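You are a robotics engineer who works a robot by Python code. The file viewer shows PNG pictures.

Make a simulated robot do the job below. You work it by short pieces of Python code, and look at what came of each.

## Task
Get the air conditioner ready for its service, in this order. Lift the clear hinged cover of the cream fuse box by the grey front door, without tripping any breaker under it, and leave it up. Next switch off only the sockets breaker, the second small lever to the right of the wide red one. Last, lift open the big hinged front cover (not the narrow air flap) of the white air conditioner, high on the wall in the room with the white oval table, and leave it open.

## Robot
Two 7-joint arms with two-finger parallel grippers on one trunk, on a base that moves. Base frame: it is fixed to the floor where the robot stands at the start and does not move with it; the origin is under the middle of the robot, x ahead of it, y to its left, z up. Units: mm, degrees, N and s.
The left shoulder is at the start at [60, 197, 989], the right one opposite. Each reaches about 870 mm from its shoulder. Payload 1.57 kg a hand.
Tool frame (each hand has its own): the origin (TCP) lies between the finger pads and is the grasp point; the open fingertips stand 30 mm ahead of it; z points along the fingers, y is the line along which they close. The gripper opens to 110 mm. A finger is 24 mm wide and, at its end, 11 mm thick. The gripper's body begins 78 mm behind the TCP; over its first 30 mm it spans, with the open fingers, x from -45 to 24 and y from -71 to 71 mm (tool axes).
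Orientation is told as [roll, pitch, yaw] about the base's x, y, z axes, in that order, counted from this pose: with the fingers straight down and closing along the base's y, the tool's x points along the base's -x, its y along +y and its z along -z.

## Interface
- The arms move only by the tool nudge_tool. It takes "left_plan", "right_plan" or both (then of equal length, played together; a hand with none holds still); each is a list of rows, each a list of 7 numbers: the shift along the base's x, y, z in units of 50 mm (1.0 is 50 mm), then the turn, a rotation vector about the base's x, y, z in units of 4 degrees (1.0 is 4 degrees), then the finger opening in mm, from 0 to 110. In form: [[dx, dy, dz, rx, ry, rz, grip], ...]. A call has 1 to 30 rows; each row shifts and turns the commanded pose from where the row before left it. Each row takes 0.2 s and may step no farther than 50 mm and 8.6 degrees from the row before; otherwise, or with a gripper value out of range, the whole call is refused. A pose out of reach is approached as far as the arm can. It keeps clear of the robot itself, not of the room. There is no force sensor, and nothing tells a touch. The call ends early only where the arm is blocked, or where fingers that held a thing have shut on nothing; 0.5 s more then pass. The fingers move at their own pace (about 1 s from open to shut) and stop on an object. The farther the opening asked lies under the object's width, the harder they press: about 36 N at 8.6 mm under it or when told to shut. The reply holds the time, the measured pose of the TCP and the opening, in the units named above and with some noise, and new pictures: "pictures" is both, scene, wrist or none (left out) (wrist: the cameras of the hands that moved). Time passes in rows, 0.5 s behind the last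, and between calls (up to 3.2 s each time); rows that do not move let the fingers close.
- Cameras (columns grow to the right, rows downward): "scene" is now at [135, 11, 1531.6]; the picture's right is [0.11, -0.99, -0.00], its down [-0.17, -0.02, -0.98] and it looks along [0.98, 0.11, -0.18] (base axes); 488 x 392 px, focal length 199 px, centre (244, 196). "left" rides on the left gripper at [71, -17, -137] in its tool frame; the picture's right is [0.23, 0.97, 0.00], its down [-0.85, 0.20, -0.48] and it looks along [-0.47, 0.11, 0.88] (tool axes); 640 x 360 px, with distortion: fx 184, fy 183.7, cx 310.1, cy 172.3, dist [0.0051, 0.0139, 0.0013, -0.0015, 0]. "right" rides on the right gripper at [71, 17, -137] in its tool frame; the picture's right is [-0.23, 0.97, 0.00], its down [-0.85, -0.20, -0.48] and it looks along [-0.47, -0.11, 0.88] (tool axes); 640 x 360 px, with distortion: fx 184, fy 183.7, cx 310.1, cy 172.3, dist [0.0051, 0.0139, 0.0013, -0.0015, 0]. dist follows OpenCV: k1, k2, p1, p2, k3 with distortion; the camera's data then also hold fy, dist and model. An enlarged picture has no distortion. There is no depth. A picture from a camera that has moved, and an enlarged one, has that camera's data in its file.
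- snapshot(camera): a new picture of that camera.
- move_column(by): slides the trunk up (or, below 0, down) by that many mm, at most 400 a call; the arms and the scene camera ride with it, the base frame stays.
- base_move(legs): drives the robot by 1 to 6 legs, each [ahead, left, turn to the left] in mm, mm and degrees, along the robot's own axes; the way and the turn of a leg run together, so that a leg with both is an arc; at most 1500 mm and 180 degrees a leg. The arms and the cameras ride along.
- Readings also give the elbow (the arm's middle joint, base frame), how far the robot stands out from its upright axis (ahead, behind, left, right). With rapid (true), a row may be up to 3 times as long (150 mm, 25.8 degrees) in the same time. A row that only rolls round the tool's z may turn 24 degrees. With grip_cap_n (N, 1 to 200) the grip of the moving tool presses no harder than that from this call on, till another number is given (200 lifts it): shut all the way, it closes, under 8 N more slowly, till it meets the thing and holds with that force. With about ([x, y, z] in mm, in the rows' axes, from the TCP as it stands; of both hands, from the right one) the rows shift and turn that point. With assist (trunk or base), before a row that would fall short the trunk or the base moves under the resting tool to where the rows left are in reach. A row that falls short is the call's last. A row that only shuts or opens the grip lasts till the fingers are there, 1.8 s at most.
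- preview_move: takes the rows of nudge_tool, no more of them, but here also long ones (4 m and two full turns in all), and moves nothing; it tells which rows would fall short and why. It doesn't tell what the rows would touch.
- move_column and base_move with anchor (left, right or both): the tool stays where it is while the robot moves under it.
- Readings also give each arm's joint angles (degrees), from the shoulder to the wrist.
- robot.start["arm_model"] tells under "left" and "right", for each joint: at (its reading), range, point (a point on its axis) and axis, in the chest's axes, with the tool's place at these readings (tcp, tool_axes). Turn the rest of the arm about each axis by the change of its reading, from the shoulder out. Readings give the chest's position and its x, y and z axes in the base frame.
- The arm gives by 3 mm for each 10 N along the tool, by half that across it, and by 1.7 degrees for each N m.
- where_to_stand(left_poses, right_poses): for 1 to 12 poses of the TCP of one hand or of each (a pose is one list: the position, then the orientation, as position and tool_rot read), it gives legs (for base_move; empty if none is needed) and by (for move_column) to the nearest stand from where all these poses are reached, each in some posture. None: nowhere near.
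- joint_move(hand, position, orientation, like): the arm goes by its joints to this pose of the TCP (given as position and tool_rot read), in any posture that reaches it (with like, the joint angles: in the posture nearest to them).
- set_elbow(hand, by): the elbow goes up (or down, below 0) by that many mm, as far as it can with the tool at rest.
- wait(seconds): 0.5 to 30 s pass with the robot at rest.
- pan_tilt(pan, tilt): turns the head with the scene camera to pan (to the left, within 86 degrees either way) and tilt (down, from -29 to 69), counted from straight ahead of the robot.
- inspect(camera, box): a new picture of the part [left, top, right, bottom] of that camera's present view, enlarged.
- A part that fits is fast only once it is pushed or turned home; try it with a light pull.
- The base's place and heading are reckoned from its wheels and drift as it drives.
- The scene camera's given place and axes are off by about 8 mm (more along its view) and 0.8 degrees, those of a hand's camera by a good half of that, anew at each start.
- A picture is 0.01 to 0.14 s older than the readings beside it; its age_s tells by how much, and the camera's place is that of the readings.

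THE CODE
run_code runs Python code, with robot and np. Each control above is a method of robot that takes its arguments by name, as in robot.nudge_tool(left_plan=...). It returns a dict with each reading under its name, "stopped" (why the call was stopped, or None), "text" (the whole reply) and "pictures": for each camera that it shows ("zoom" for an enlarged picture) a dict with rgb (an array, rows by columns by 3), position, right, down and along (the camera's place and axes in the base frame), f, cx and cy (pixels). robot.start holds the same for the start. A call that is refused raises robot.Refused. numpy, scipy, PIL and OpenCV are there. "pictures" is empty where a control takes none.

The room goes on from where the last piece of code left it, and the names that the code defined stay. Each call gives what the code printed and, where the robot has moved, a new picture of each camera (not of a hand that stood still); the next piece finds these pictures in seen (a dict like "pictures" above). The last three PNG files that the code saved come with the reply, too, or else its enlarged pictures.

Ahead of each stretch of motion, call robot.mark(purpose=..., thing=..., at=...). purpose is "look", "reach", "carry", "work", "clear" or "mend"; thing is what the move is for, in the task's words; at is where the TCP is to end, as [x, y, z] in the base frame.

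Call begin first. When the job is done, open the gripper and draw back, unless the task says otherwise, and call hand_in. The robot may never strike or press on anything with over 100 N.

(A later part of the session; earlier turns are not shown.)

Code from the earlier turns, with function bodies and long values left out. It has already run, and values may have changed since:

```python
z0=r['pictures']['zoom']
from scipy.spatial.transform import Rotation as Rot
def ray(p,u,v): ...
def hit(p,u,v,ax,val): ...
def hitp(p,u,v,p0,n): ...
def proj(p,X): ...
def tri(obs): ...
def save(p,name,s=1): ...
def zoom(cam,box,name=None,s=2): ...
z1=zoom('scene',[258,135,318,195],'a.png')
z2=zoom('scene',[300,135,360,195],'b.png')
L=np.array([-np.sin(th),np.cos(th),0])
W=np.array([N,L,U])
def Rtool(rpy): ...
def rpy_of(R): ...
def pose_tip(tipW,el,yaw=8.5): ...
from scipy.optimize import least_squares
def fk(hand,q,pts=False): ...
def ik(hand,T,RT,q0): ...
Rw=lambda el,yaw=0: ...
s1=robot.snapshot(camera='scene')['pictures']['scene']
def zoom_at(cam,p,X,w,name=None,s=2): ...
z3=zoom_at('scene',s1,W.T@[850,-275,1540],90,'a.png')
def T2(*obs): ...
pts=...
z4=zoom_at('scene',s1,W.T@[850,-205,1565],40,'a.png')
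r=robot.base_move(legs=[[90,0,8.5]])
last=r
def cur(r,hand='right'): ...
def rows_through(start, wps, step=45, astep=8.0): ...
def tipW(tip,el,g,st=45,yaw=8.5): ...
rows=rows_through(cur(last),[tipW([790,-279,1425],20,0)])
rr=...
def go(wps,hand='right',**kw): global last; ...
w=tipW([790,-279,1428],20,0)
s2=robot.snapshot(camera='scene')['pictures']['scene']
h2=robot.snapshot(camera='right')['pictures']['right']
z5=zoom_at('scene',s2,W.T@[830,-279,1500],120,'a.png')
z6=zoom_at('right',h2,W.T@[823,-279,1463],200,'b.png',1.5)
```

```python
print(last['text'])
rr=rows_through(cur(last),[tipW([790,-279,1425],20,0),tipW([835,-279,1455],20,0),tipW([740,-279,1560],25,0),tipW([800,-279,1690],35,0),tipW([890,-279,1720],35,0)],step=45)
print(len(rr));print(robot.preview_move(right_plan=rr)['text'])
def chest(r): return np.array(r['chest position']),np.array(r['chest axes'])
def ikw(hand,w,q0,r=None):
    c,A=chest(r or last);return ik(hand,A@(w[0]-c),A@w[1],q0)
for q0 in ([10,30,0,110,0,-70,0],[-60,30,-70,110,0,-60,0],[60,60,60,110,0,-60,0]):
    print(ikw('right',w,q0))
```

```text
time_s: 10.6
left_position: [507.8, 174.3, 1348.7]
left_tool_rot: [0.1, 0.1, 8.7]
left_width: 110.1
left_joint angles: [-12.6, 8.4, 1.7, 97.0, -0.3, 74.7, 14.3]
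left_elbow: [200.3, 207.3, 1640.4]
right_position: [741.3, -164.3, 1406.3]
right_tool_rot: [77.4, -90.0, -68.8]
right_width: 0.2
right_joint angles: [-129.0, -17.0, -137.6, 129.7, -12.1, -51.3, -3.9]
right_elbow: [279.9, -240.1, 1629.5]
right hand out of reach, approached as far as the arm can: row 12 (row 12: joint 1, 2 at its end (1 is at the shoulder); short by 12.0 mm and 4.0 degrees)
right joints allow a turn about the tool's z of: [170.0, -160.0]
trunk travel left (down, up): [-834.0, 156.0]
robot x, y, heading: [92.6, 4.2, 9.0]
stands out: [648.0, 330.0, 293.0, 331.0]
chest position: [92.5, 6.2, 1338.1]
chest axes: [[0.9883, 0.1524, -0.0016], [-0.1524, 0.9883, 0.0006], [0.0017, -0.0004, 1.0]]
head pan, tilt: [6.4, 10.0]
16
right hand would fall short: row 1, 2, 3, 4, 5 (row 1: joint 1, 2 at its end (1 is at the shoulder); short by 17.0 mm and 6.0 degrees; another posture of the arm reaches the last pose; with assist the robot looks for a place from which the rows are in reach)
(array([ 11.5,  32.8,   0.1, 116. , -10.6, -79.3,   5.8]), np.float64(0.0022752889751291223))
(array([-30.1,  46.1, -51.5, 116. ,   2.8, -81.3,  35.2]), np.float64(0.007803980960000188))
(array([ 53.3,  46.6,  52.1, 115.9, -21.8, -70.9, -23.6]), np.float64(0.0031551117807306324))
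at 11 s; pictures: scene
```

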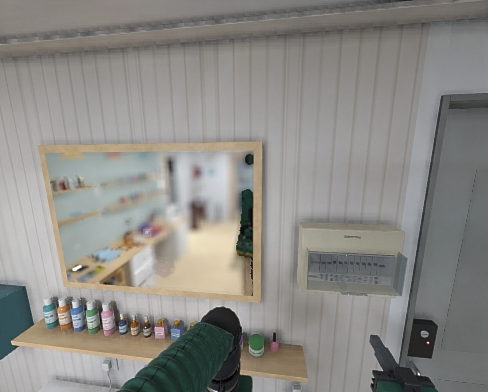

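```python
def sweep(hand,qa,qb,n=11):
    c,A=chest(last)
    for t in np.linspace(0,1,n):
        T,R,P=fk(hand,np.array(qa)*(1-t)+np.array(qb)*t,1)
        print(round(t,1),'tip',W@(c+A.T@(T+30*R[:,2])),'wrist',W@(c+A.T@P[5]),'elbow',W@(c+A.T@P[3]))
qb,_=ikw('right',w,[10,30,0,110,0,-70,0])
sweep('right',last['right_joint angles'],qb)
```

```text
0.0 tip [ 737.8 -271.2 1409.8] wrist [ 464.8 -271.2 1409.2] elbow [ 243.7 -278.5 1628.4]
0.1 tip [ 729.1 -277.9 1494.2] wrist [ 460.1 -273.1 1447.6] elbow [ 214.3 -267.4 1638.7]
0.2 tip [ 715.8 -271.9 1561.2] wrist [ 455.8 -268.5 1478. ] elbow [ 194.3 -246.7 1645.8]
0.3 tip [ 706.1 -254.7 1605.3] wrist [ 455.5 -258.7 1497.1] elbow [ 186.4 -220.8 1649.3]
0.4 tip [ 705.7 -232.3 1623.8] wrist [ 461.4 -247.  1502.7] elbow [ 191.5 -194.7 1649. ]
0.5 tip [ 715.9 -212.2 1617.8] wrist [ 473.7 -237.7 1494.4] elbow [ 208.8 -173.5 1644.9]
0.6 tip [ 734.  -201.1 1591.2] wrist [ 490.  -234.1 1473.2] elbow [ 235.5 -161.6 1637.3]
0.7 tip [ 754.7 -202.6 1550.8] wrist [ 506.7 -237.9 1442.2] elbow [ 267.4 -162.1 1626.5]
0.8 tip [ 772.9 -217.2 1504.7] wrist [ 520.5 -248.1 1405.4] elbow [ 299.8 -176.3 1613.1]
0.9 tip [ 785.1 -243.2 1461.2] wrist [ 529.3 -262.5 1367.8] elbow [ 327.5 -203.8 1597.6]
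1.0 tip [ 790. -279. 1428.] wrist [ 533.4 -279.  1334.7] elbow [ 346.2 -242.5 1580.9]
at 11 s; pictures: none, as the robot has not moved
```

```python
def fl(x): return [float(v) for v in x]
def show(hand='right'):
    p,R=cur(last,hand);print('tcp',p,'tipW',W@(p+30*R[:,2]),'dir',np.round(100*W@R[:,2]),'w',last[hand+'_width'],last[hand+'_joint angles'],'stopped',last['stopped'])
    for l in last['text'].split('\n'):
        if 'reach' in l or 'block' in l or 'short' in l or 'bump' in l: print(l)
def go(wps,hand='right',**kw):
    global last
    rows=rows_through(cur(last,hand),wps)
    for i in range(0,len(rows),30):
        last=robot.nudge_tool(**{hand+'_plan':rows[i:i+30]},**kw)
        if last['stopped'] or 'out of reach' in last['text']: break
    show(hand);print(len(rows),'rows; err',cur(last,hand)[0]-wps[-1][0])
robot.mark(purpose='mend',thing='clear cover of the fuse box',at=fl(w[0]))
last=robot.joint_move(hand='right',position=fl(w[0]),orientation=fl(rpy_of(w[1])),like=fl(qb));show()
s3=robot.snapshot(camera='scene')['pictures']['scene'];h3=robot.snapshot(camera='right')['pictures']['right']
z7=zoom_at('scene',s3,W.T@[810,-279,1450],80,'a.png')
z8=zoom_at('right',h3,W.T@[823,-279,1463],200,'b.png',2)
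```

```text
Traceback (most recent call last):
  File "code13", line 14, in <module>
    last=robot.joint_move(hand='right',position=fl(w[0]),orientation=fl(rpy_of(w[1])),like=fl(qb));show()
Refused: it found no way there; nothing moved
at 11 s; pictures: scene
```

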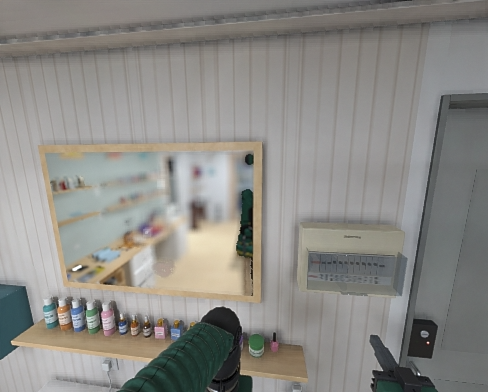

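```python
qa=np.array(last['right_joint angles'])
def dev(hand,qa,qb):
    c,A=chest(last);Ts=[];tips=[]
    for t in np.linspace(0,1,21):
        T,R=fk(hand,qa*(1-t)+qb*t);Ts.append(T);tips.append(W@(c+A.T@(T+30*R[:,2])))
    Ts=np.array(Ts);d=Ts[-1]-Ts[0];tt=np.clip((Ts-Ts[0])@d/(d@d),0,1)
    return np.linalg.norm(Ts-Ts[0]-tt[:,None]*d,axis=1).max(),np.array(tips)[:,0].max()
for q0 in ([10,30,0,110,0,-70,0],[-10,30,-25,110,0,-70,15],[-30,46,-51,110,0,-80,35],[-45,60,-70,110,0,-80,50],[-55,80,-85,110,0,-80,70]):
    q,e=ikw('right',w,q0);print(q,e,dev('right',qa,q),fk('right',q,1)[2][3])
```

```text
[ 11.5  32.8   0.1 116.  -10.6 -79.3   5.8] 0.0022752889751291223 (np.float64(207.42651917449132), np.float64(789.9792455908117)) [ 252.3 -236.   243.3]
[ -8.9  35.3 -24.2 116.   -5.4 -80.9  17.5] 0.0019855277797437526 (np.float64(216.87809926928793), np.float64(789.9791845532603)) [ 263.7 -179.1  236.4]
[-29.6  45.7 -50.8 116.    2.6 -81.3  34.7] 0.0006982867979475437 (np.float64(235.35829263466303), np.float64(789.9788491009751)) [ 278.7 -103.   202.4]
[-39.9  59.4 -67.2 116.    9.9 -79.6  50.8] 0.0013576876955393512 (np.float64(257.5319125476866), np.float64(789.978508062098)) [289.7 -45.7 147.8]
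[-45.3  77.1 -81.  116.   17.5 -75.2  69.2] 0.002477892466240338 (np.float64(286.1122935672978), np.float64(789.978122945553)) [297.1  -5.1  65.2]
at 11 s; pictures: none, as the robot has not moved
```

```python
for tip,el in [([790,-279,1428],20),([790,-279,1432],10),([780,-279,1440],15),([760,-279,1440],10),([770,-279,1450],20)]:
  ww=tipW(tip,el,0)
  for q0 in ([10,30,0,110,0,-70,0],[30,35,22,110,-15,-75,-5],[53,46,52,116,-22,-71,-24]):
    q,e=ikw('right',ww,q0);print(tip,el,q,round(e,1),np.array(dev('right',qa,q)))
```

```text
[790, -279, 1428] 20 [ 11.5  32.8   0.1 116.  -10.6 -79.3   5.8] 0.0 [207.4 790. ]
[790, -279, 1428] 20 [ 30.1  34.9  22.3 116.  -15.1 -76.9  -4.8] 0.0 [199. 791.]
[790, -279, 1428] 20 [ 53.2  46.5  52.  115.9 -21.7 -70.9 -23.5] 0.0 [184.3 796.3]
[790, -279, 1432] 10 [ 12.   24.2   0.3 118.1 -12.7 -63.1   7.7] 0.0 [176.9 790. ]
[790, -279, 1432] 10 [ 31.2  25.9  22.7 118.1 -13.4 -61.2  -1.4] 0.0 [172.8 790. ]
[790, -279, 1432] 10 [ 56.7  36.8  55.1 118.1 -13.6 -57.2 -20.8] 0.0 [162.  793.9]
[780, -279, 1440] 15 [ 11.9  25.7   0.  119.6 -11.9 -71.    6.9] 0.0 [178.4 780. ]
[780, -279, 1440] 15 [ 31.4  27.5  22.7 119.6 -13.9 -69.   -2.3] 0.0 [173.5 780. ]
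[780, -279, 1440] 15 [ 57.   39.   54.9 119.6 -16.8 -64.2 -21.2] 0.0 [162.3 786.6]
[760, -279, 1440] 10 [ 12.5  19.2  -0.3 124.5 -13.6 -64.5   8.2] 0.0 [147.4 760. ]
[760, -279, 1440] 10 [ 32.7  20.5  22.5 124.5 -13.9 -62.9   0.6] 0.0 [145.6 760. ]
[760, -279, 1440] 10 [ 61.5  31.3  57.3 124.5 -13.6 -58.9 -17.5] 0.0 [136.6 766.8]
[770, -279, 1450] 20 [ 11.9  27.2  -0.1 120.4 -11.2 -78.2   6.4] 0.0 [177.4 770. ]
[770, -279, 1450] 20 [ 31.6  29.1  22.8 120.4 -14.5 -76.1  -3.1] 0.0 [171.4 771.2]
[770, -279, 1450] 20 [ 57.   41.   54.6 120.4 -19.9 -70.6 -21.7] 0.0 [159.5 779.6]
at 11 s; pictures: none, as the robot has not moved
```

```python
w=tipW([782,-279,1434],15,0);qb,_=ikw('right',w,[30,35,22,110,-15,-75,-5])
robot.mark(purpose='mend',thing='clear cover of the fuse box',at=fl(w[0]))
last=robot.joint_move(hand='right',position=fl(w[0]),orientation=fl(rpy_of(w[1])),like=fl(qb));show()
s3=robot.snapshot(camera='scene')['pictures']['scene'];h3=robot.snapshot(camera='right')['pictures']['right']
z7=zoom_at('scene',s3,W.T@[810,-279,1450],80,'a.png')
z8=zoom_at('right',h3,W.T@[823,-279,1463],240,'b.png',2)
```

```text
tcp [ 786.3 -165.4 1426.7] tipW [ 782.2 -279.9 1434.5] dir [97. -0. 26.] w 0.2 [30.3, 28.0, 21.5, 119.5, -13.8, -69.8, -2.1] stopped None
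at 16 s; pictures: scene, right, a.png, b.png
```

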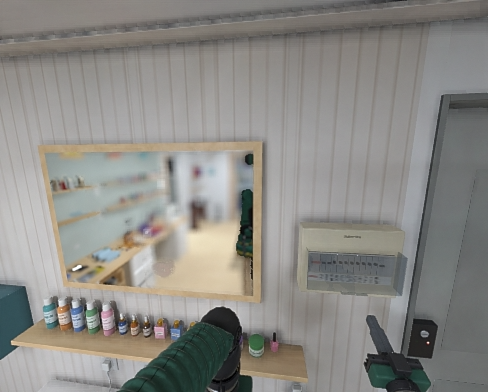

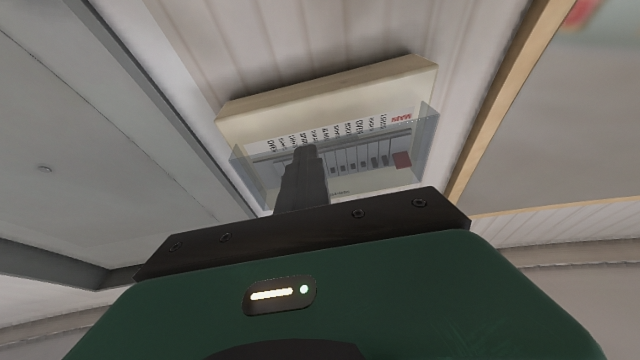

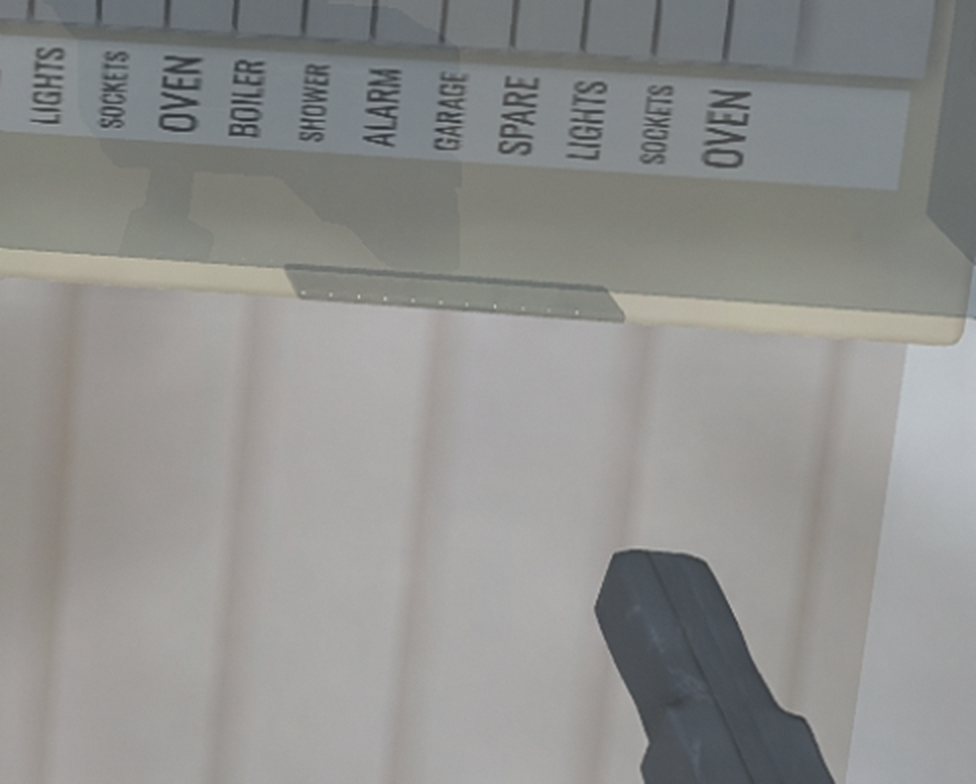

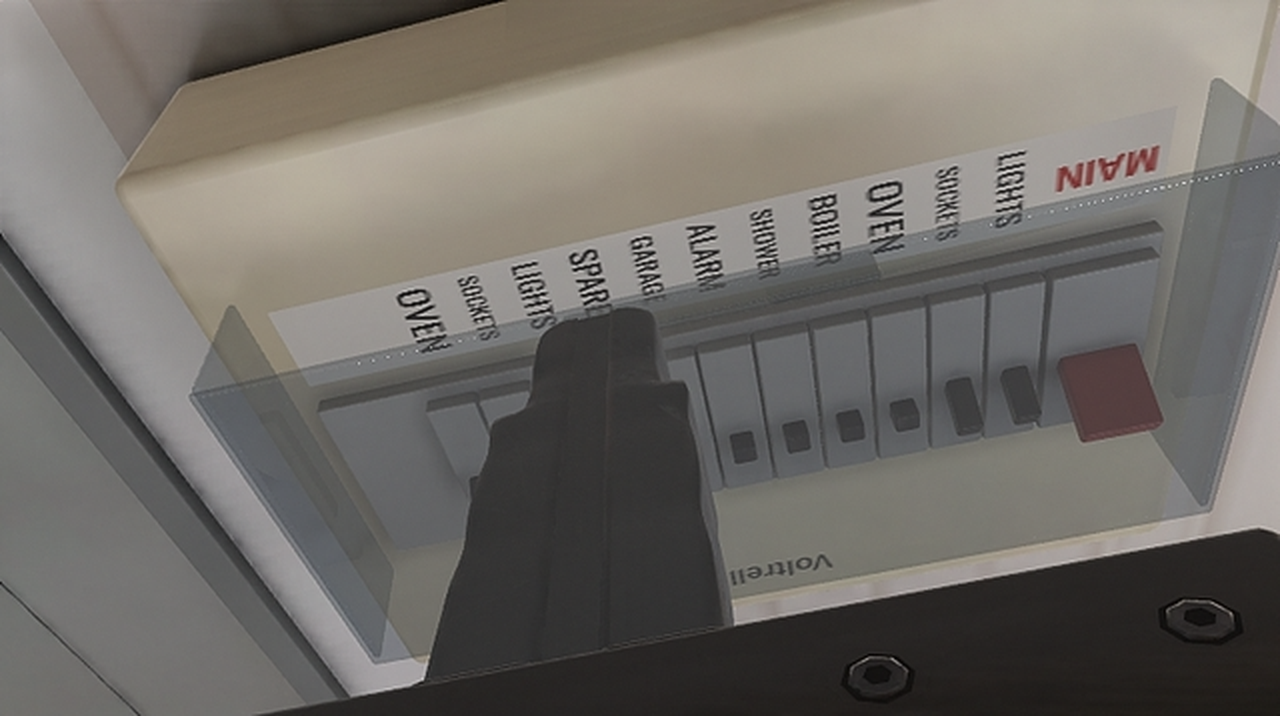

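```python
p,R=cur(last);tip3=p+30*R[:,2];R3=R.copy()
for dx in (-12,-10,0,10,12): print(dx,2*proj(z7,tip3+dx*R[:,0]),2*proj(z8,tip3+dx*R[:,0]))
for dy in (-11,11): print(dy,2*proj(z7,tip3-12*R[:,0]+dy*R[:,1]),2*proj(z7,tip3+12*R[:,0]+dy*R[:,1]),2*proj(z8,tip3+12*R[:,0]+dy*R[:,1]))
print('br',*T2((z5,860,495),(z8,190,396)))
print('cheek_b',*T2((z5,787,426),(z8,233,305)))
print('tr',*T2((z5,906,187),(z8,374,663)))
print('tl',*T2((z5,106,144),(z8,1209,511)))
print('lipl',*T2((z7,300,298),(z8,884,275)))
print('sock_tl',*T2((z5,268,220),(z8,982,428)))
print('red_tr',*T2((z5,203,216),(z8,1083,442)))
```

```text
-12 [551.  501.9] [632.1 436.2]
-10 [549.1 507.4] [629.8 427.1]
0 [540.1 534.6] [617.7 380.1]
10 [531.2 561.4] [605.  330.8]
12 [529.4 566.7] [602.4 320.6]
-11 [599.6 505.9] [577.2 570.7] [543.4 333.6]
11 [502.5 497.9] [481.9 562.6] [662.3 307.3]
br [ 843.6 -411.1 1463.5] [12.0, 12.0]
cheek_b [ 884.9 -408.6 1463.1] [11.9, 11.9]
tr [ 843.7 -411.2 1591.6] [11.5, 11.5]
tl [ 842.6 -125.5 1586.5] [7.5, 7.5]
lipl [ 825.9 -228.5 1459.7] [9.1, 9.1]
sock_tl [ 860.2 -193.  1549. ] [9.2, 9.2]
red_tr [ 850.8 -165.4 1553.6] [8.8, 8.8]
at 16 s; pictures: none, as the robot has not moved
```

```python
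def corr(p,e,b=None):
    q=dict(p);M=np.array([p['right'],p['down'],p['along']]).T
    pos=p['position']+M@e[:3];M=M@Rot.from_rotvec(np.radians(e[3:6])).as_matrix()
    if b is not None:
        Rb=Rot.from_euler('z',b[2],degrees=True).as_matrix();pos=Rb@pos+np.array([b[0],b[1],0]);M=Rb@M
    q['position']=pos;q['right'],q['down'],q['along']=M.T;return q
z6s=dict(z6)
views=dict(z0=(z0,'s',1,2),z1=(z1,'s',1,2),z2=(z2,'s',1,2),z3=(z3,'s',1,2),z4=(z4,'s',1,2),z5=(z5,'s',0,2),z7=(z7,'s',0,2),z6=(z6,'h',0,1.5),z8=(z8,'h',0,2))
OB=dict(
 tr=[('z0',884,288),('z3',936,273),('z5',906,187),('z8',374,663)],
 br=[('z0',855,610),('z3',905,608),('z5',860,495),('z8',190,396),('z6',153,307)],
 tl=[('z0',160,291),('z3',119,283),('z5',105,145),('z8',1210,511)],
 cheek_b=[('z0',798,599),('z3',843,547),('z5',787,426),('z8',235,305),('z6',191,257)],
 cheek_lb=[('z0',140,604),('z8',1217,78),('z6',912,99)],
 lipl=[('z0',421,614),('z3',411,637),('z7',300,298),('z8',884,275)],
 lipr=[('z0',616,612),('z3',634,631),('z7',625,321)],
 lab_br=[('z0',778,586),('z3',822,531),('z5',766,408),('z7',897,190),('z8',268,312),('z6',216,264)],
 pl_br=[('z0',789,501),('z3',836,448),('z5',786,333),('z8',319,412),('z6',245,344)],
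 red_tr=[('z1',428,237),('z4',308,452),('z8',1083,442),('z6',842,378)],
 red_tl=[('z1',341,238),('z4',158,452),('z8',1163,427),('z6',907,366)],
 sock_tl=[('z1',524,255),('z4',473,451),('z8',981,431),('z6',762,369)],
 sock_tr=[('z1',550,255),('z4',520,451),('z8',956,436),('z6',742,373)],
 li_tr=[('z1',486,255),('z4',406,452),('z8',1016,425),('z6',789,365)],
 l2b=[('z1',549,414),('z3',320,452),('z5',284,302),('z8',926,303),('z6',713,264)],
 l2t=[('z1',557,190),('z3',324,292),('z8',929,449),('z6',727,392)])
known=[('z7',651,551,tip3-11*R3[:,0]),('z8',598,314,tip3+11*R3[:,0])]
def BA():
    names=list(OB)
    X0=[tri([(views[v][0],a/views[v][3],b/views[v][3]) for v,a,b in OB[n]])[0] for n in names]
    def f(x):
        es,eh,b=x[:6],x[6:12],x[12:15];X=x[15:].reshape(-1,3)
        C={k:corr(v[0],es if v[1]=='s' else eh,b if v[2] else None) for k,v in views.items()}
        r=[]
        for n,Xi in zip(names,X):
            for v,a,c in OB[n]: r+=list((proj(C[v],Xi)*views[v][3]-[a,c])/2.5)
        for v,a,c,Xi in known: r+=list((proj(C[v],Xi)*views[v][3]-[a,c])/5)
        return np.r_[r,es/[8,8,12,.8,.8,.8],eh/[4.5,4.5,6,.45,.45,.45],b/[4,4,.4]]
    r=least_squares(f,np.r_[np.zeros(15),np.ravel(X0)]);x=r.x
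    print('cost',r.cost,len(r.fun),'es',np.round(x[:6],2).tolist(),'eh',np.round(x[6:12],2).tolist(),x[12:15])
    PT={n:W@Xi for n,Xi in zip(names,x[15:].reshape(-1,3))}
    for n in PT: print(n,PT[n])
    return x[:6],x[6:12],PT
es,eh,PT=BA()
```

```text
cost 11.461771723796012 155 es [-5.68, -5.85, 7.48, -0.11, -1.01, 0.07] eh [1.89, 3.86, 0.89, 0.67, -0.39, -0.08] [ 0.8 -0.6  0.2]
tr [ 851.8 -402.7 1592.9]
br [ 851.1 -402.2 1464.7]
tl [ 851.1 -113.6 1592.9]
cheek_b [ 894.  -400.3 1464.8]
cheek_lb [ 894.  -113.8 1465. ]
lipl [ 836.6 -218.2 1464.8]
lipr [ 836.9 -297.5 1465.5]
lab_br [ 895.9 -392.6 1470.7]
pl_br [ 890.5 -392.1 1507.7]
red_tr [ 860.1 -154.2 1559.8]
red_tl [ 859.9 -130.3 1560. ]
sock_tl [ 869.5 -182.6 1555.3]
sock_tr [ 869.6 -190.2 1555.3]
li_tr [ 869.2 -171.8 1555.4]
l2b [ 884.  -195.2 1511.5]
l2t [ 884.7 -194.9 1574. ]
at 16 s; pictures: none, as the robot has not moved
```

```python
wps=[tipW([860,-258,1437],30,0,40),tipW([873,-258,1458],30,0,13)]
robot.mark(purpose='reach',thing='clear cover of the fuse box',at=fl(wps[-1][0]))
go(wps)
def cams():
    return corr(robot.snapshot(camera='scene')['pictures']['scene'],es),corr(robot.snapshot(camera='right')['pictures']['right'],eh)
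def zs(X,w,name='a.png',s=2):
    p=corr(robot.snapshot(camera='scene')['pictures']['scene'],es);return corr(zoom_at('scene',p,W.T@np.array(X,float),w,name,s),es)
def zh(X,w,name='b.png',s=2):
    p=corr(robot.snapshot(camera='right')['pictures']['right'],eh);return corr(zoom_at('right',p,W.T@np.array(X,float),w,name,s),eh)
za=zs([850,-258,1520],120);zb=zh([850,-258,1490],360)
for n in('tr','br','tl','lipl'): print(n,2*proj(za,W.T@PT[n]),2*proj(zb,W.T@PT[n]))
```

```text
tcp [ 875.2 -128.3 1443.1] tipW [ 872.7 -256.2 1458. ] dir [87.  0. 50.] w 0.2 [21.6, 48.3, 21.5, 91.2, -14.0, -75.6, -7.1] stopped None
5 rows; err [-0.7  1.7  0.1]
tr [925.5 243. ] [370.5 517.2]
br [878.5 552.1] [143.4 416. ]
tl [123.5 200.2] [1032.9  401. ]
lipl [388.5 536.4] [786.9 334.9]
at 17 s; pictures: scene, right, a.png, b.png
```

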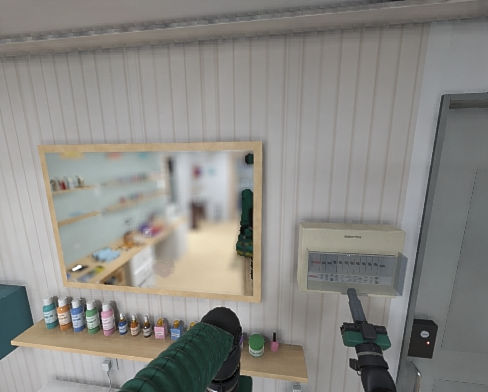

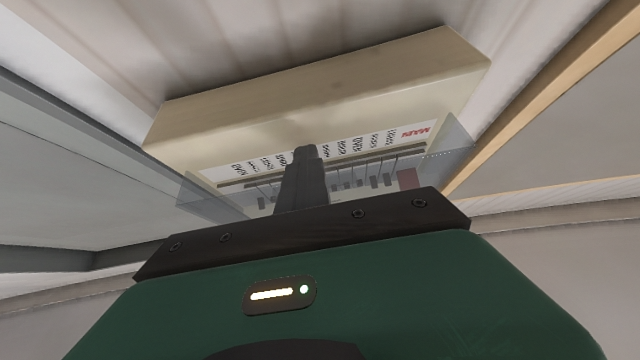

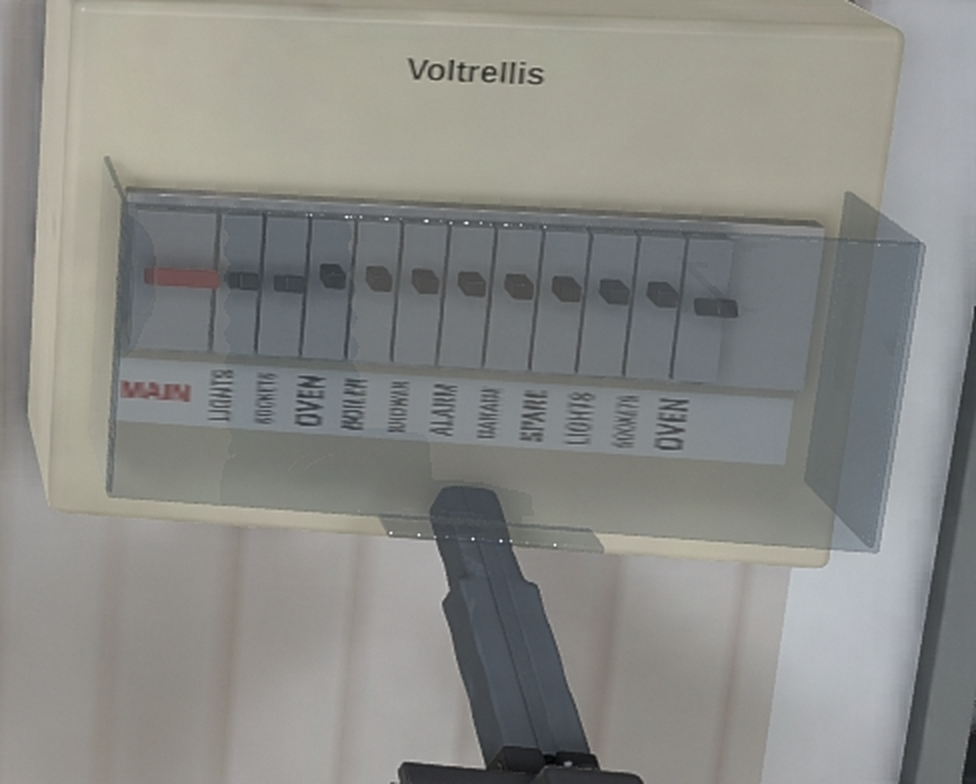

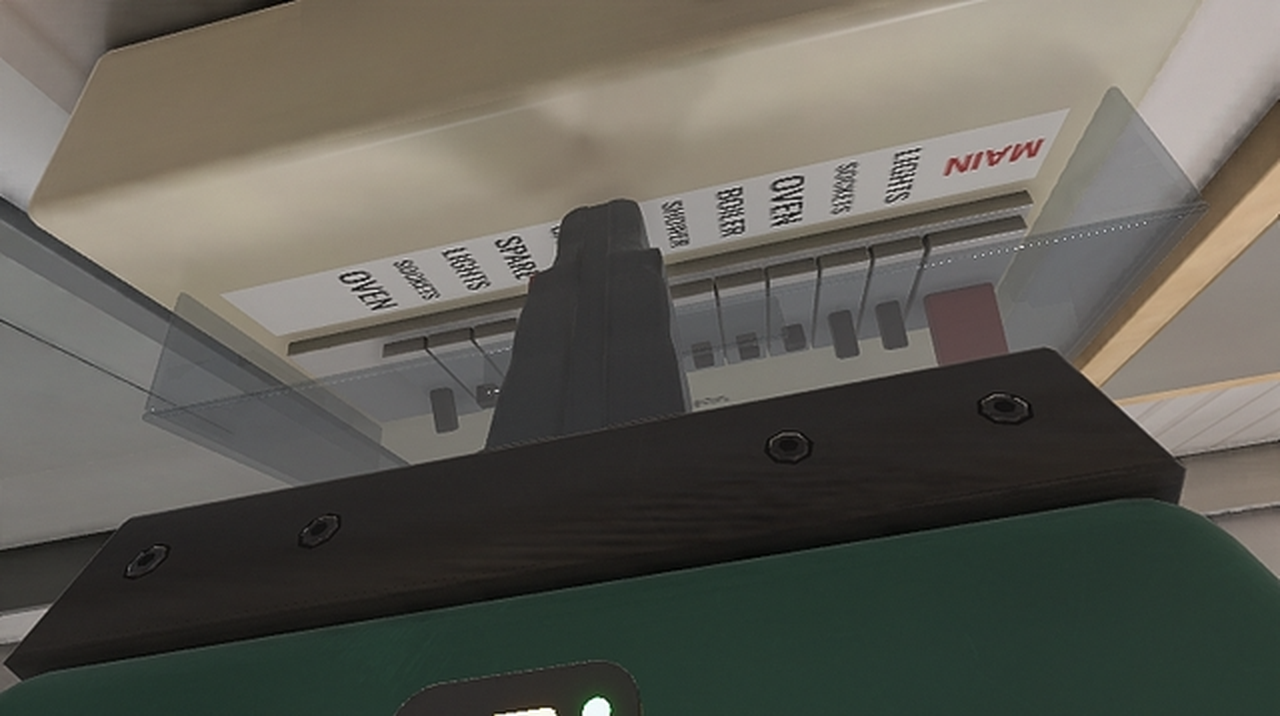

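```python
wps=[tipW([863,-258,1461.5],30,0,12),tipW([850,-258,1464.5],30,0,14),tipW([837,-258,1469.5],30,0,14)]
robot.mark(purpose='work',thing='clear cover of the fuse box',at=fl(wps[-1][0]))
go(wps)
za=zs([850,-258,1520],120);zb=zh([820,-258,1490],400)
```

```text
tcp [ 840.  -135.9 1454.2] tipW [ 836.6 -258.4 1469.3] dir [86.  0. 50.] w 0.2 [23.8, 42.2, 21.6, 100.8, -13.7, -79.4, -6.8] stopped None
3 rows; err [-0.2 -0.6 -0.3]
at 18 s; pictures: scene, right, a.png, b.png
```

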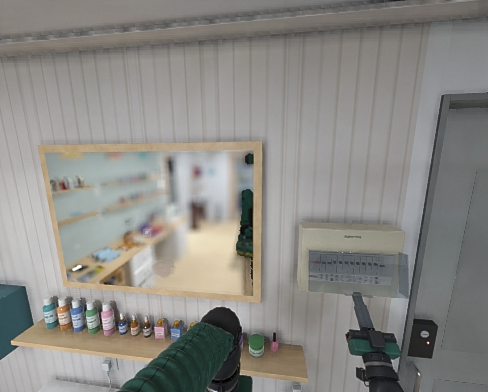

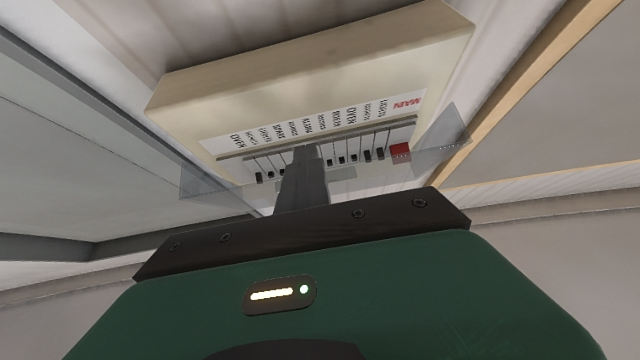

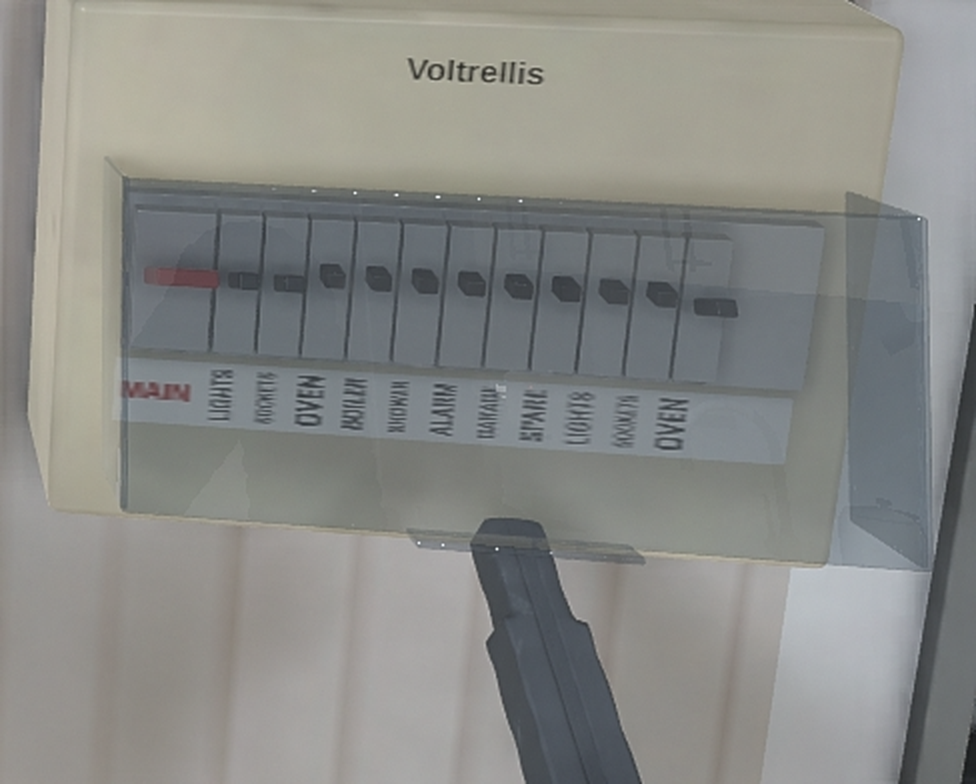

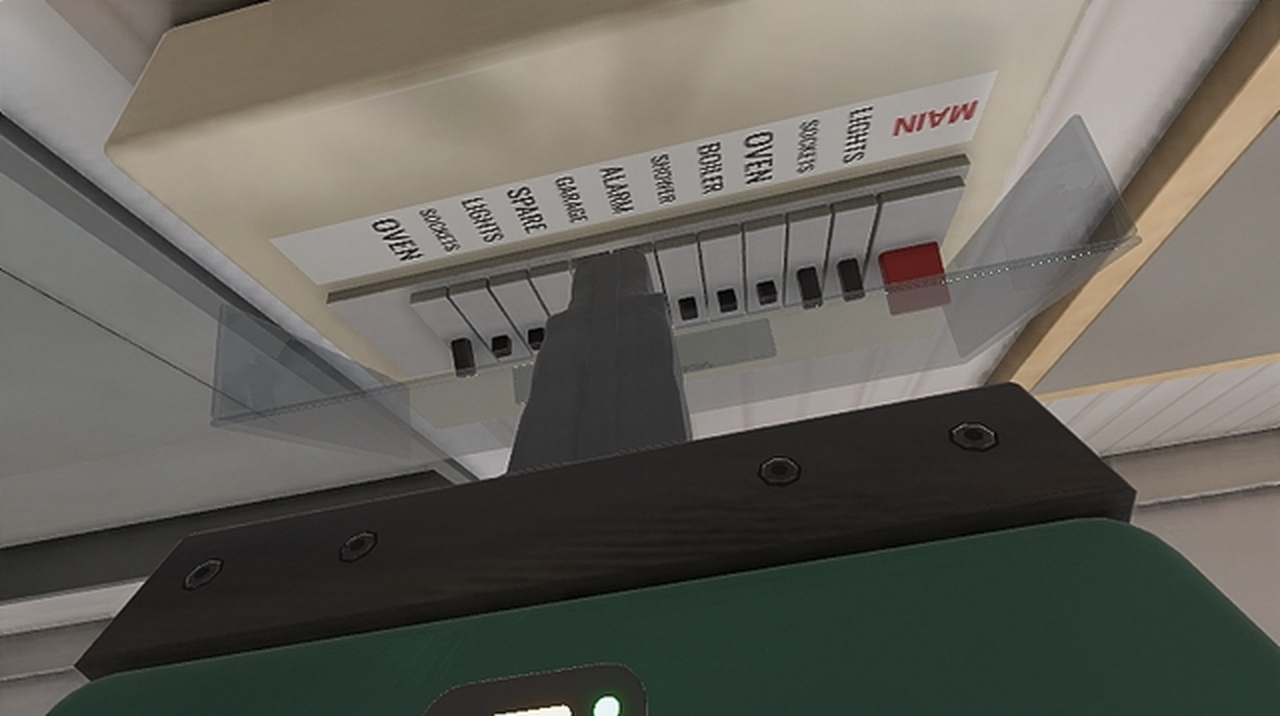

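```python
def onL(z,u,v,Lv): return W@hitp(z,u/2,v/2,L*Lv,L)
print(onL(za,929,571,-402.3),onL(za,928,217,-402.5),onL(za,847,192,-401),T2((za,929,571),(zb,211,421)))
Hn,Hz=894,1593
def cov(a,dn,dz):
    a=np.radians(a);return np.array([Hn+dn*np.cos(a)+dz*np.sin(a),Hz-dn*np.sin(a)+dz*np.cos(a)])
for a in (8,10,12,14): print(a,cov(a,-43,-128.5))
def tip_for(a,el,inn=18):
    e=np.radians(el);zt=np.array([np.cos(e),np.sin(e)]);up=np.array([-np.sin(e),np.cos(e)])
    E=cov(a,-40,-130)+inn*zt if a<90-el else cov(a,-40,-130+inn)
    t=E-12*up;return [t[0],-258,t[1]]
for a in range(12,125,8): print(a,np.array(tip_for(a,30)))
wps=[tipW(tip_for(a,30,min(18,10+(a-12)*.4)),30,0) for a in range(20,125,8)]
print(robot.preview_move(right_plan=rows_through(cur(last),wps))['text'])
```

```text
[ 824.2 -402.3 1476.8] [ 851.7 -402.5 1603.3] [ 895.  -401.  1592.3] (array([ 822.1, -400.9, 1478.2]), [0.0, 0.0])
8 [ 833.5 1471.7]
10 [ 829.3 1473.9]
12 [ 825.2 1476.2]
14 [ 821.2 1478.7]
12 [ 849.4 -258.  1472.8]
20 [ 833.5 -258.  1483.1]
28 [ 819.2 -258.  1495.6]
36 [ 806.8 -258.  1509.9]
44 [ 796.5 -258.  1525.9]
52 [ 788.5 -258.  1543.1]
60 [ 783.  -258.  1561.2]
68 [ 781.2 -258.  1577.7]
76 [ 781.7 -258.  1594.3]
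84 [ 784.4 -258.  1610.7]
92 [ 789.5 -258.  1626.5]
100 [ 796.6 -258.  1641.4]
108 [ 805.8 -258.  1655.3]
116 [ 816.9 -258.  1667.7]
124 [ 829.5 -258.  1678.4]
every row is in reach
at 18 s; pictures: scene
```

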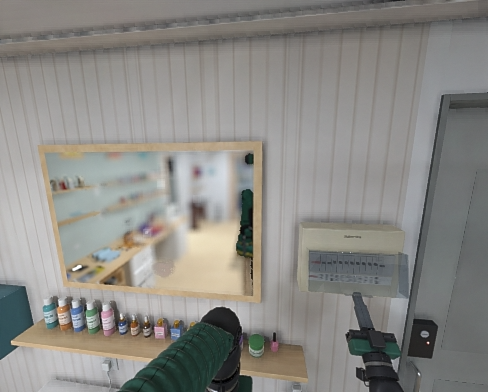

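```python
wps=[tipW(tip_for(a,30,min(18,10+(a-12)*.4)),30,0) for a in list(range(20,85,8))+[88]]
robot.mark(purpose='work',thing='clear cover of the fuse box',at=fl(wps[-1][0]))
go(wps)
za=zs([830,-258,1580],150);zb=zh([820,-258,1600],440)
for a in (80,90,100):
    c=cov(a,-43,-128.5);print(a,2*proj(za,W.T@[c[0],-402,c[1]]))
```

```text
tcp [ 793.2 -144.  1602.2] tipW [ 789.2 -259.7 1617.2] dir [87. -0. 50.] w 0.2 [28.1, 18.1, 23.7, 106.7, -9.0, -63.1, 0.6] stopped None
10 rows; err [ 2.7 -1.3 -1.5]
Traceback (most recent call last):
  File "code22", line 4, in <module>
    za=zs([830,-258,1580],150);zb=zh([820,-258,1600],440)
                                  ~~^^^^^^^^^^^^^^^^^^^^^
  File "code19", line 9, in zh
    p=corr(robot.snapshot(camera='right')['pictures']['right'],eh);return corr(zoom_at('right',p,W.T@np.array(X,float),w,name,s),eh)
                                                                               ~~~~~~~^^^^^^^^^^^^^^^^^^^^^^^^^^^^^^^^^^^^^^^^^^
  File "code7", line 6, in zoom_at
    return zoom(cam,[int(u-w/2),int(v-h/2),int(u+w/2),int(v+h/2)],name,s)
  File "code2", line 34, in zoom
    z=robot.inspect(camera=cam,box=box)['pictures']['zoom']
      ~~~~~~~~~~~~~^^^^^^^^^^^^^^^^^^^^
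Refused: -4 is not a number from 0 to 360
at 21 s; pictures: scene, right, a.png
```

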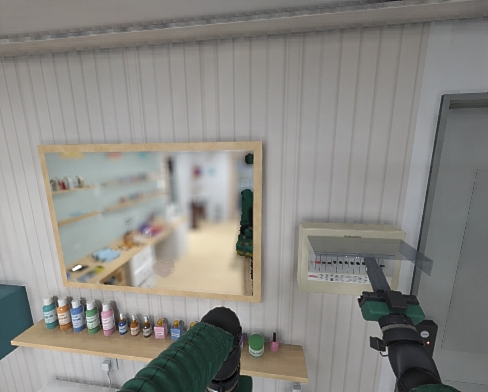

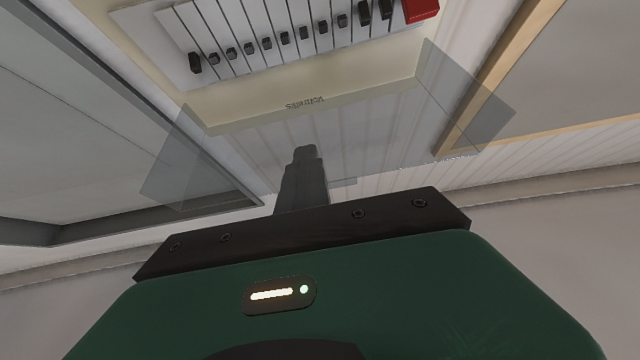

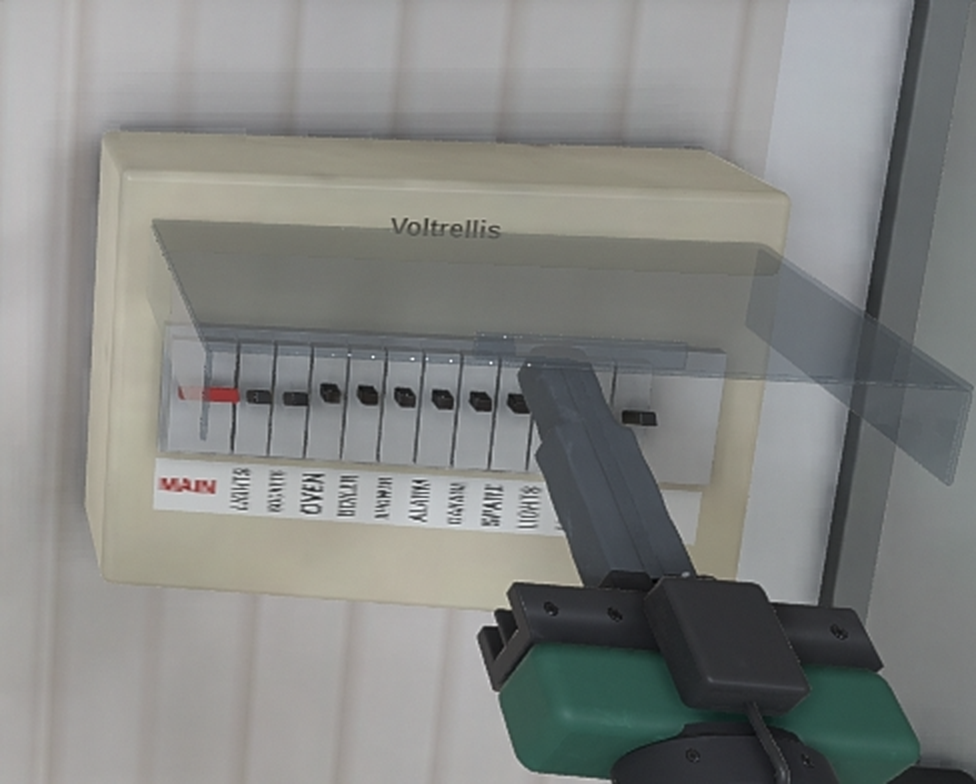

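```python
def zoom_at(cam,p,X,w,name=None,s=2):
    u,v=proj(p,X);H,Wd=p['rgb'].shape[:2];h=w*H/Wd
    u=np.clip(u,w/2,Wd-w/2);v=np.clip(v,h/2,H-h/2)
    return zoom(cam,[int(u-w/2),int(v-h/2),int(u+w/2),int(v+h/2)],name,s)
def ang(z,u,v):
    P=onL(z,u,v,-402.3);return np.degrees(np.arctan2(-(P[0]-Hn),-(P[2]-Hz))-np.arctan2(43,128.5))%360,np.hypot(P[0]-Hn,P[2]-Hz)
print(ang(za,972,386))
wps=[tipW(tip_for(92,30),30,0,5)]
robot.mark(purpose='work',thing='clear cover of the fuse box',at=fl(wps[-1][0]))
go(wps)
za=zs([800,-290,1600],150)
```

```text
(np.float64(87.50689710704765), np.float64(135.84493427768578))
tcp [ 792.4 -141.7 1612.7] tipW [ 788.8 -257.4 1627.7] dir [87. -0. 50.] w 0.2 [27.8, 17.1, 23.7, 106.1, -8.2, -61.6, 0.0] stopped None
2 rows; err [-0.8  0.6  1.2]
at 22 s; pictures: scene, right, a.png
```

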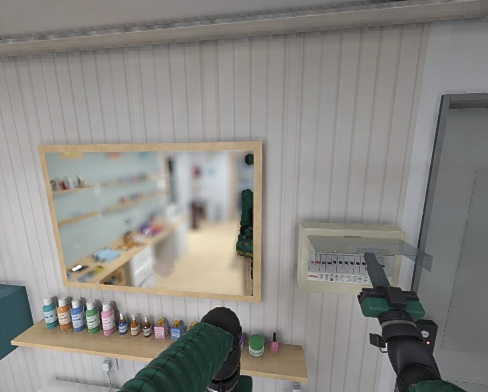

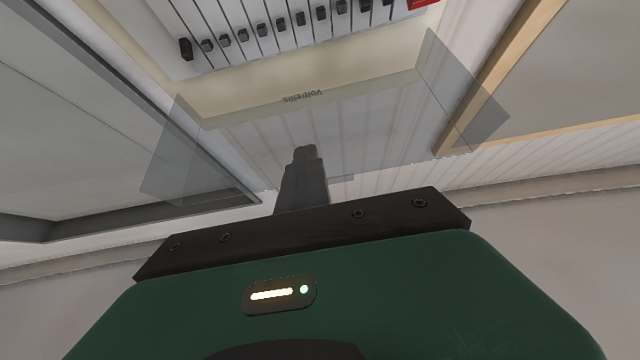

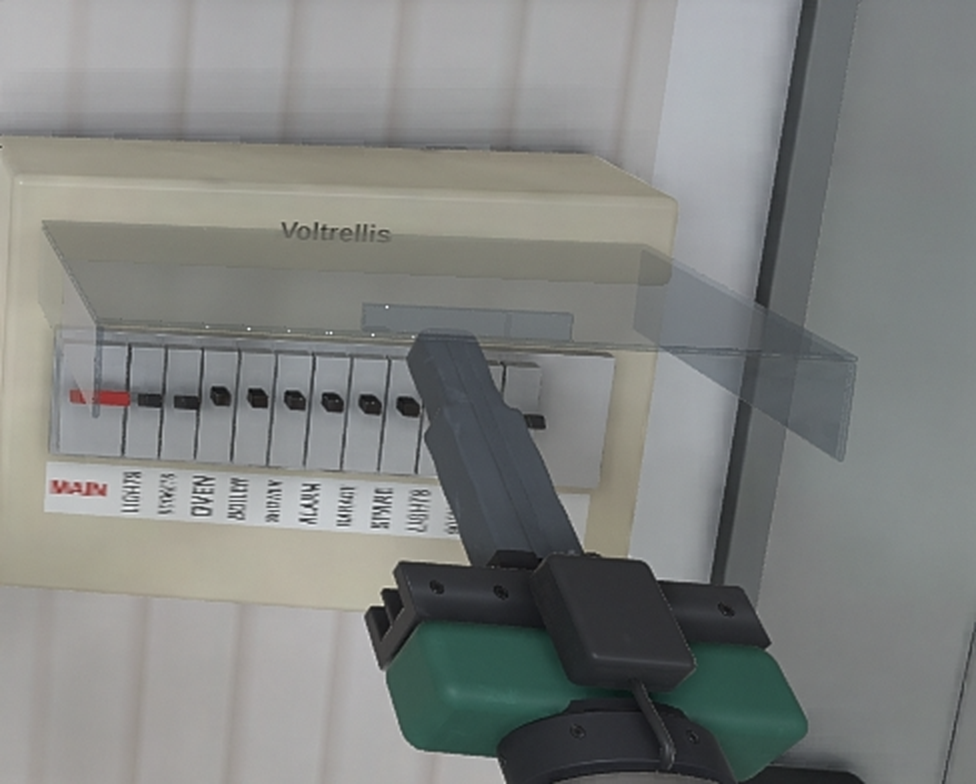

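```python
print(ang(za,857,357))
robot.mark(purpose='work',thing='clear cover of the fuse box',at=fl(tipW(tip_for(100,30),30,0)[0]))
for a in (96,100):
    w=tipW(tip_for(a,30),30,0,5);go([w],pictures='none')
    if cur(last)[0][2]-w[0][2]<-1.8: break
za=zs([800,-290,1600],150)
```

```text
(np.float64(92.73512119688527), np.float64(136.51847335217911))
tcp [ 796.5 -141.1 1618.9] tipW [ 792.9 -257.2 1633.9] dir [87.  0. 50.] w 0.2 [27.8, 17.6, 23.8, 104.5, -8.8, -60.6, 0.7] stopped None
2 rows; err [-0.   0.7 -0.2]
tcp [ 799.6 -140.4 1626.3] tipW [ 796.1 -257.  1641.3] dir [87.  0. 50.] w 0.2 [27.7, 17.4, 23.7, 103.0, -8.9, -58.9, 0.9] stopped None
2 rows; err [-0.7  0.9 -0.1]
at 23 s; pictures: scene, right, a.png
```

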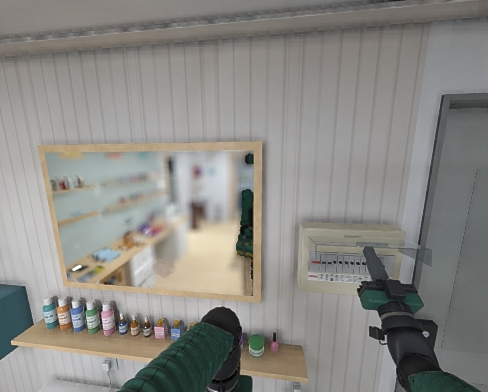

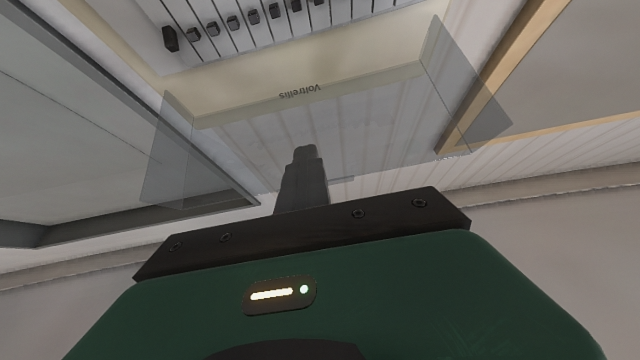

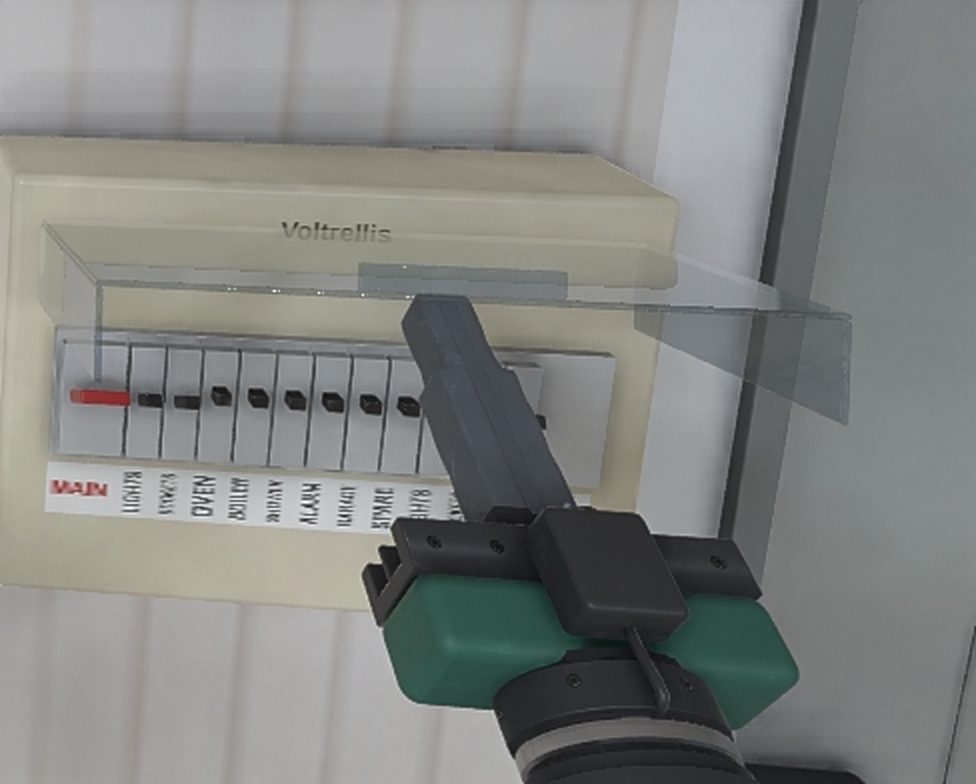

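```python
print(ang(za,852,314))
robot.mark(purpose='work',thing='clear cover of the fuse box',at=fl(tipW(tip_for(108,30),30,0)[0]))
for a in (104,108):
    w=tipW(tip_for(a,30),30,0,5);go([w],pictures='none')
    if cur(last)[0][2]-w[0][2]<-1.5: break
za=zs([800,-290,1600],150)
```

```text
(np.float64(99.60225073656375), np.float64(136.99941827001066))
tcp [ 799.5 -140.1 1627.8] tipW [ 796.1 -256.9 1642.7] dir [87. -0. 50.] w 0.2 [27.4, 17.7, 23.7, 102.3, -8.5, -58.1, 0.5] stopped None
2 rows; err [-5.1  0.5 -5.7]
at 24 s; pictures: scene, a.png
```

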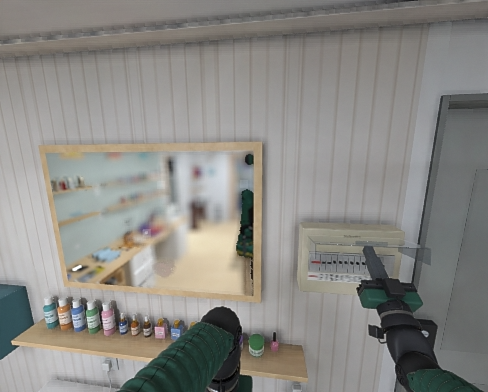

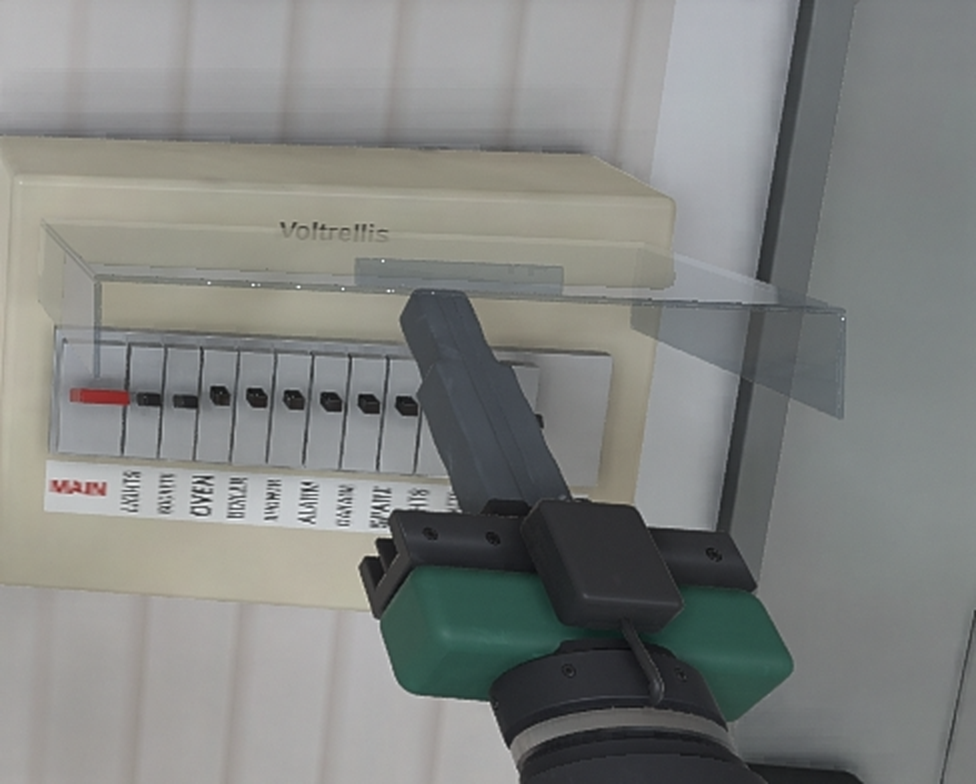

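```python
w=tipW([800,-245,1605],24,0,20)
robot.mark(purpose='clear',thing='clear cover of the fuse box',at=fl(w[0]))
go([w])
za=zs([800,-290,1600],150);zb=zh([870,-186,1550],160)
for n in('sock_tl','sock_tr','li_tr','red_tr'): print(n,2*proj(zb,W.T@PT[n]))
```

```text
tcp [ 805.  -130.8 1598.4] tipW [ 804.  -248.5 1611. ] dir [91. -0. 42.] w 0.2 [26.3, 17.3, 23.7, 104.9, -6.7, -55.5, -0.9] stopped None
2 rows; err [ 4.7 -2.7  5.6]
sock_tl [680.7 378.1]
sock_tr [614.5 395.6]
li_tr [776.4 353.9]
red_tr [959.3 382.9]
at 25 s; pictures: scene, right, a.png, b.png
```

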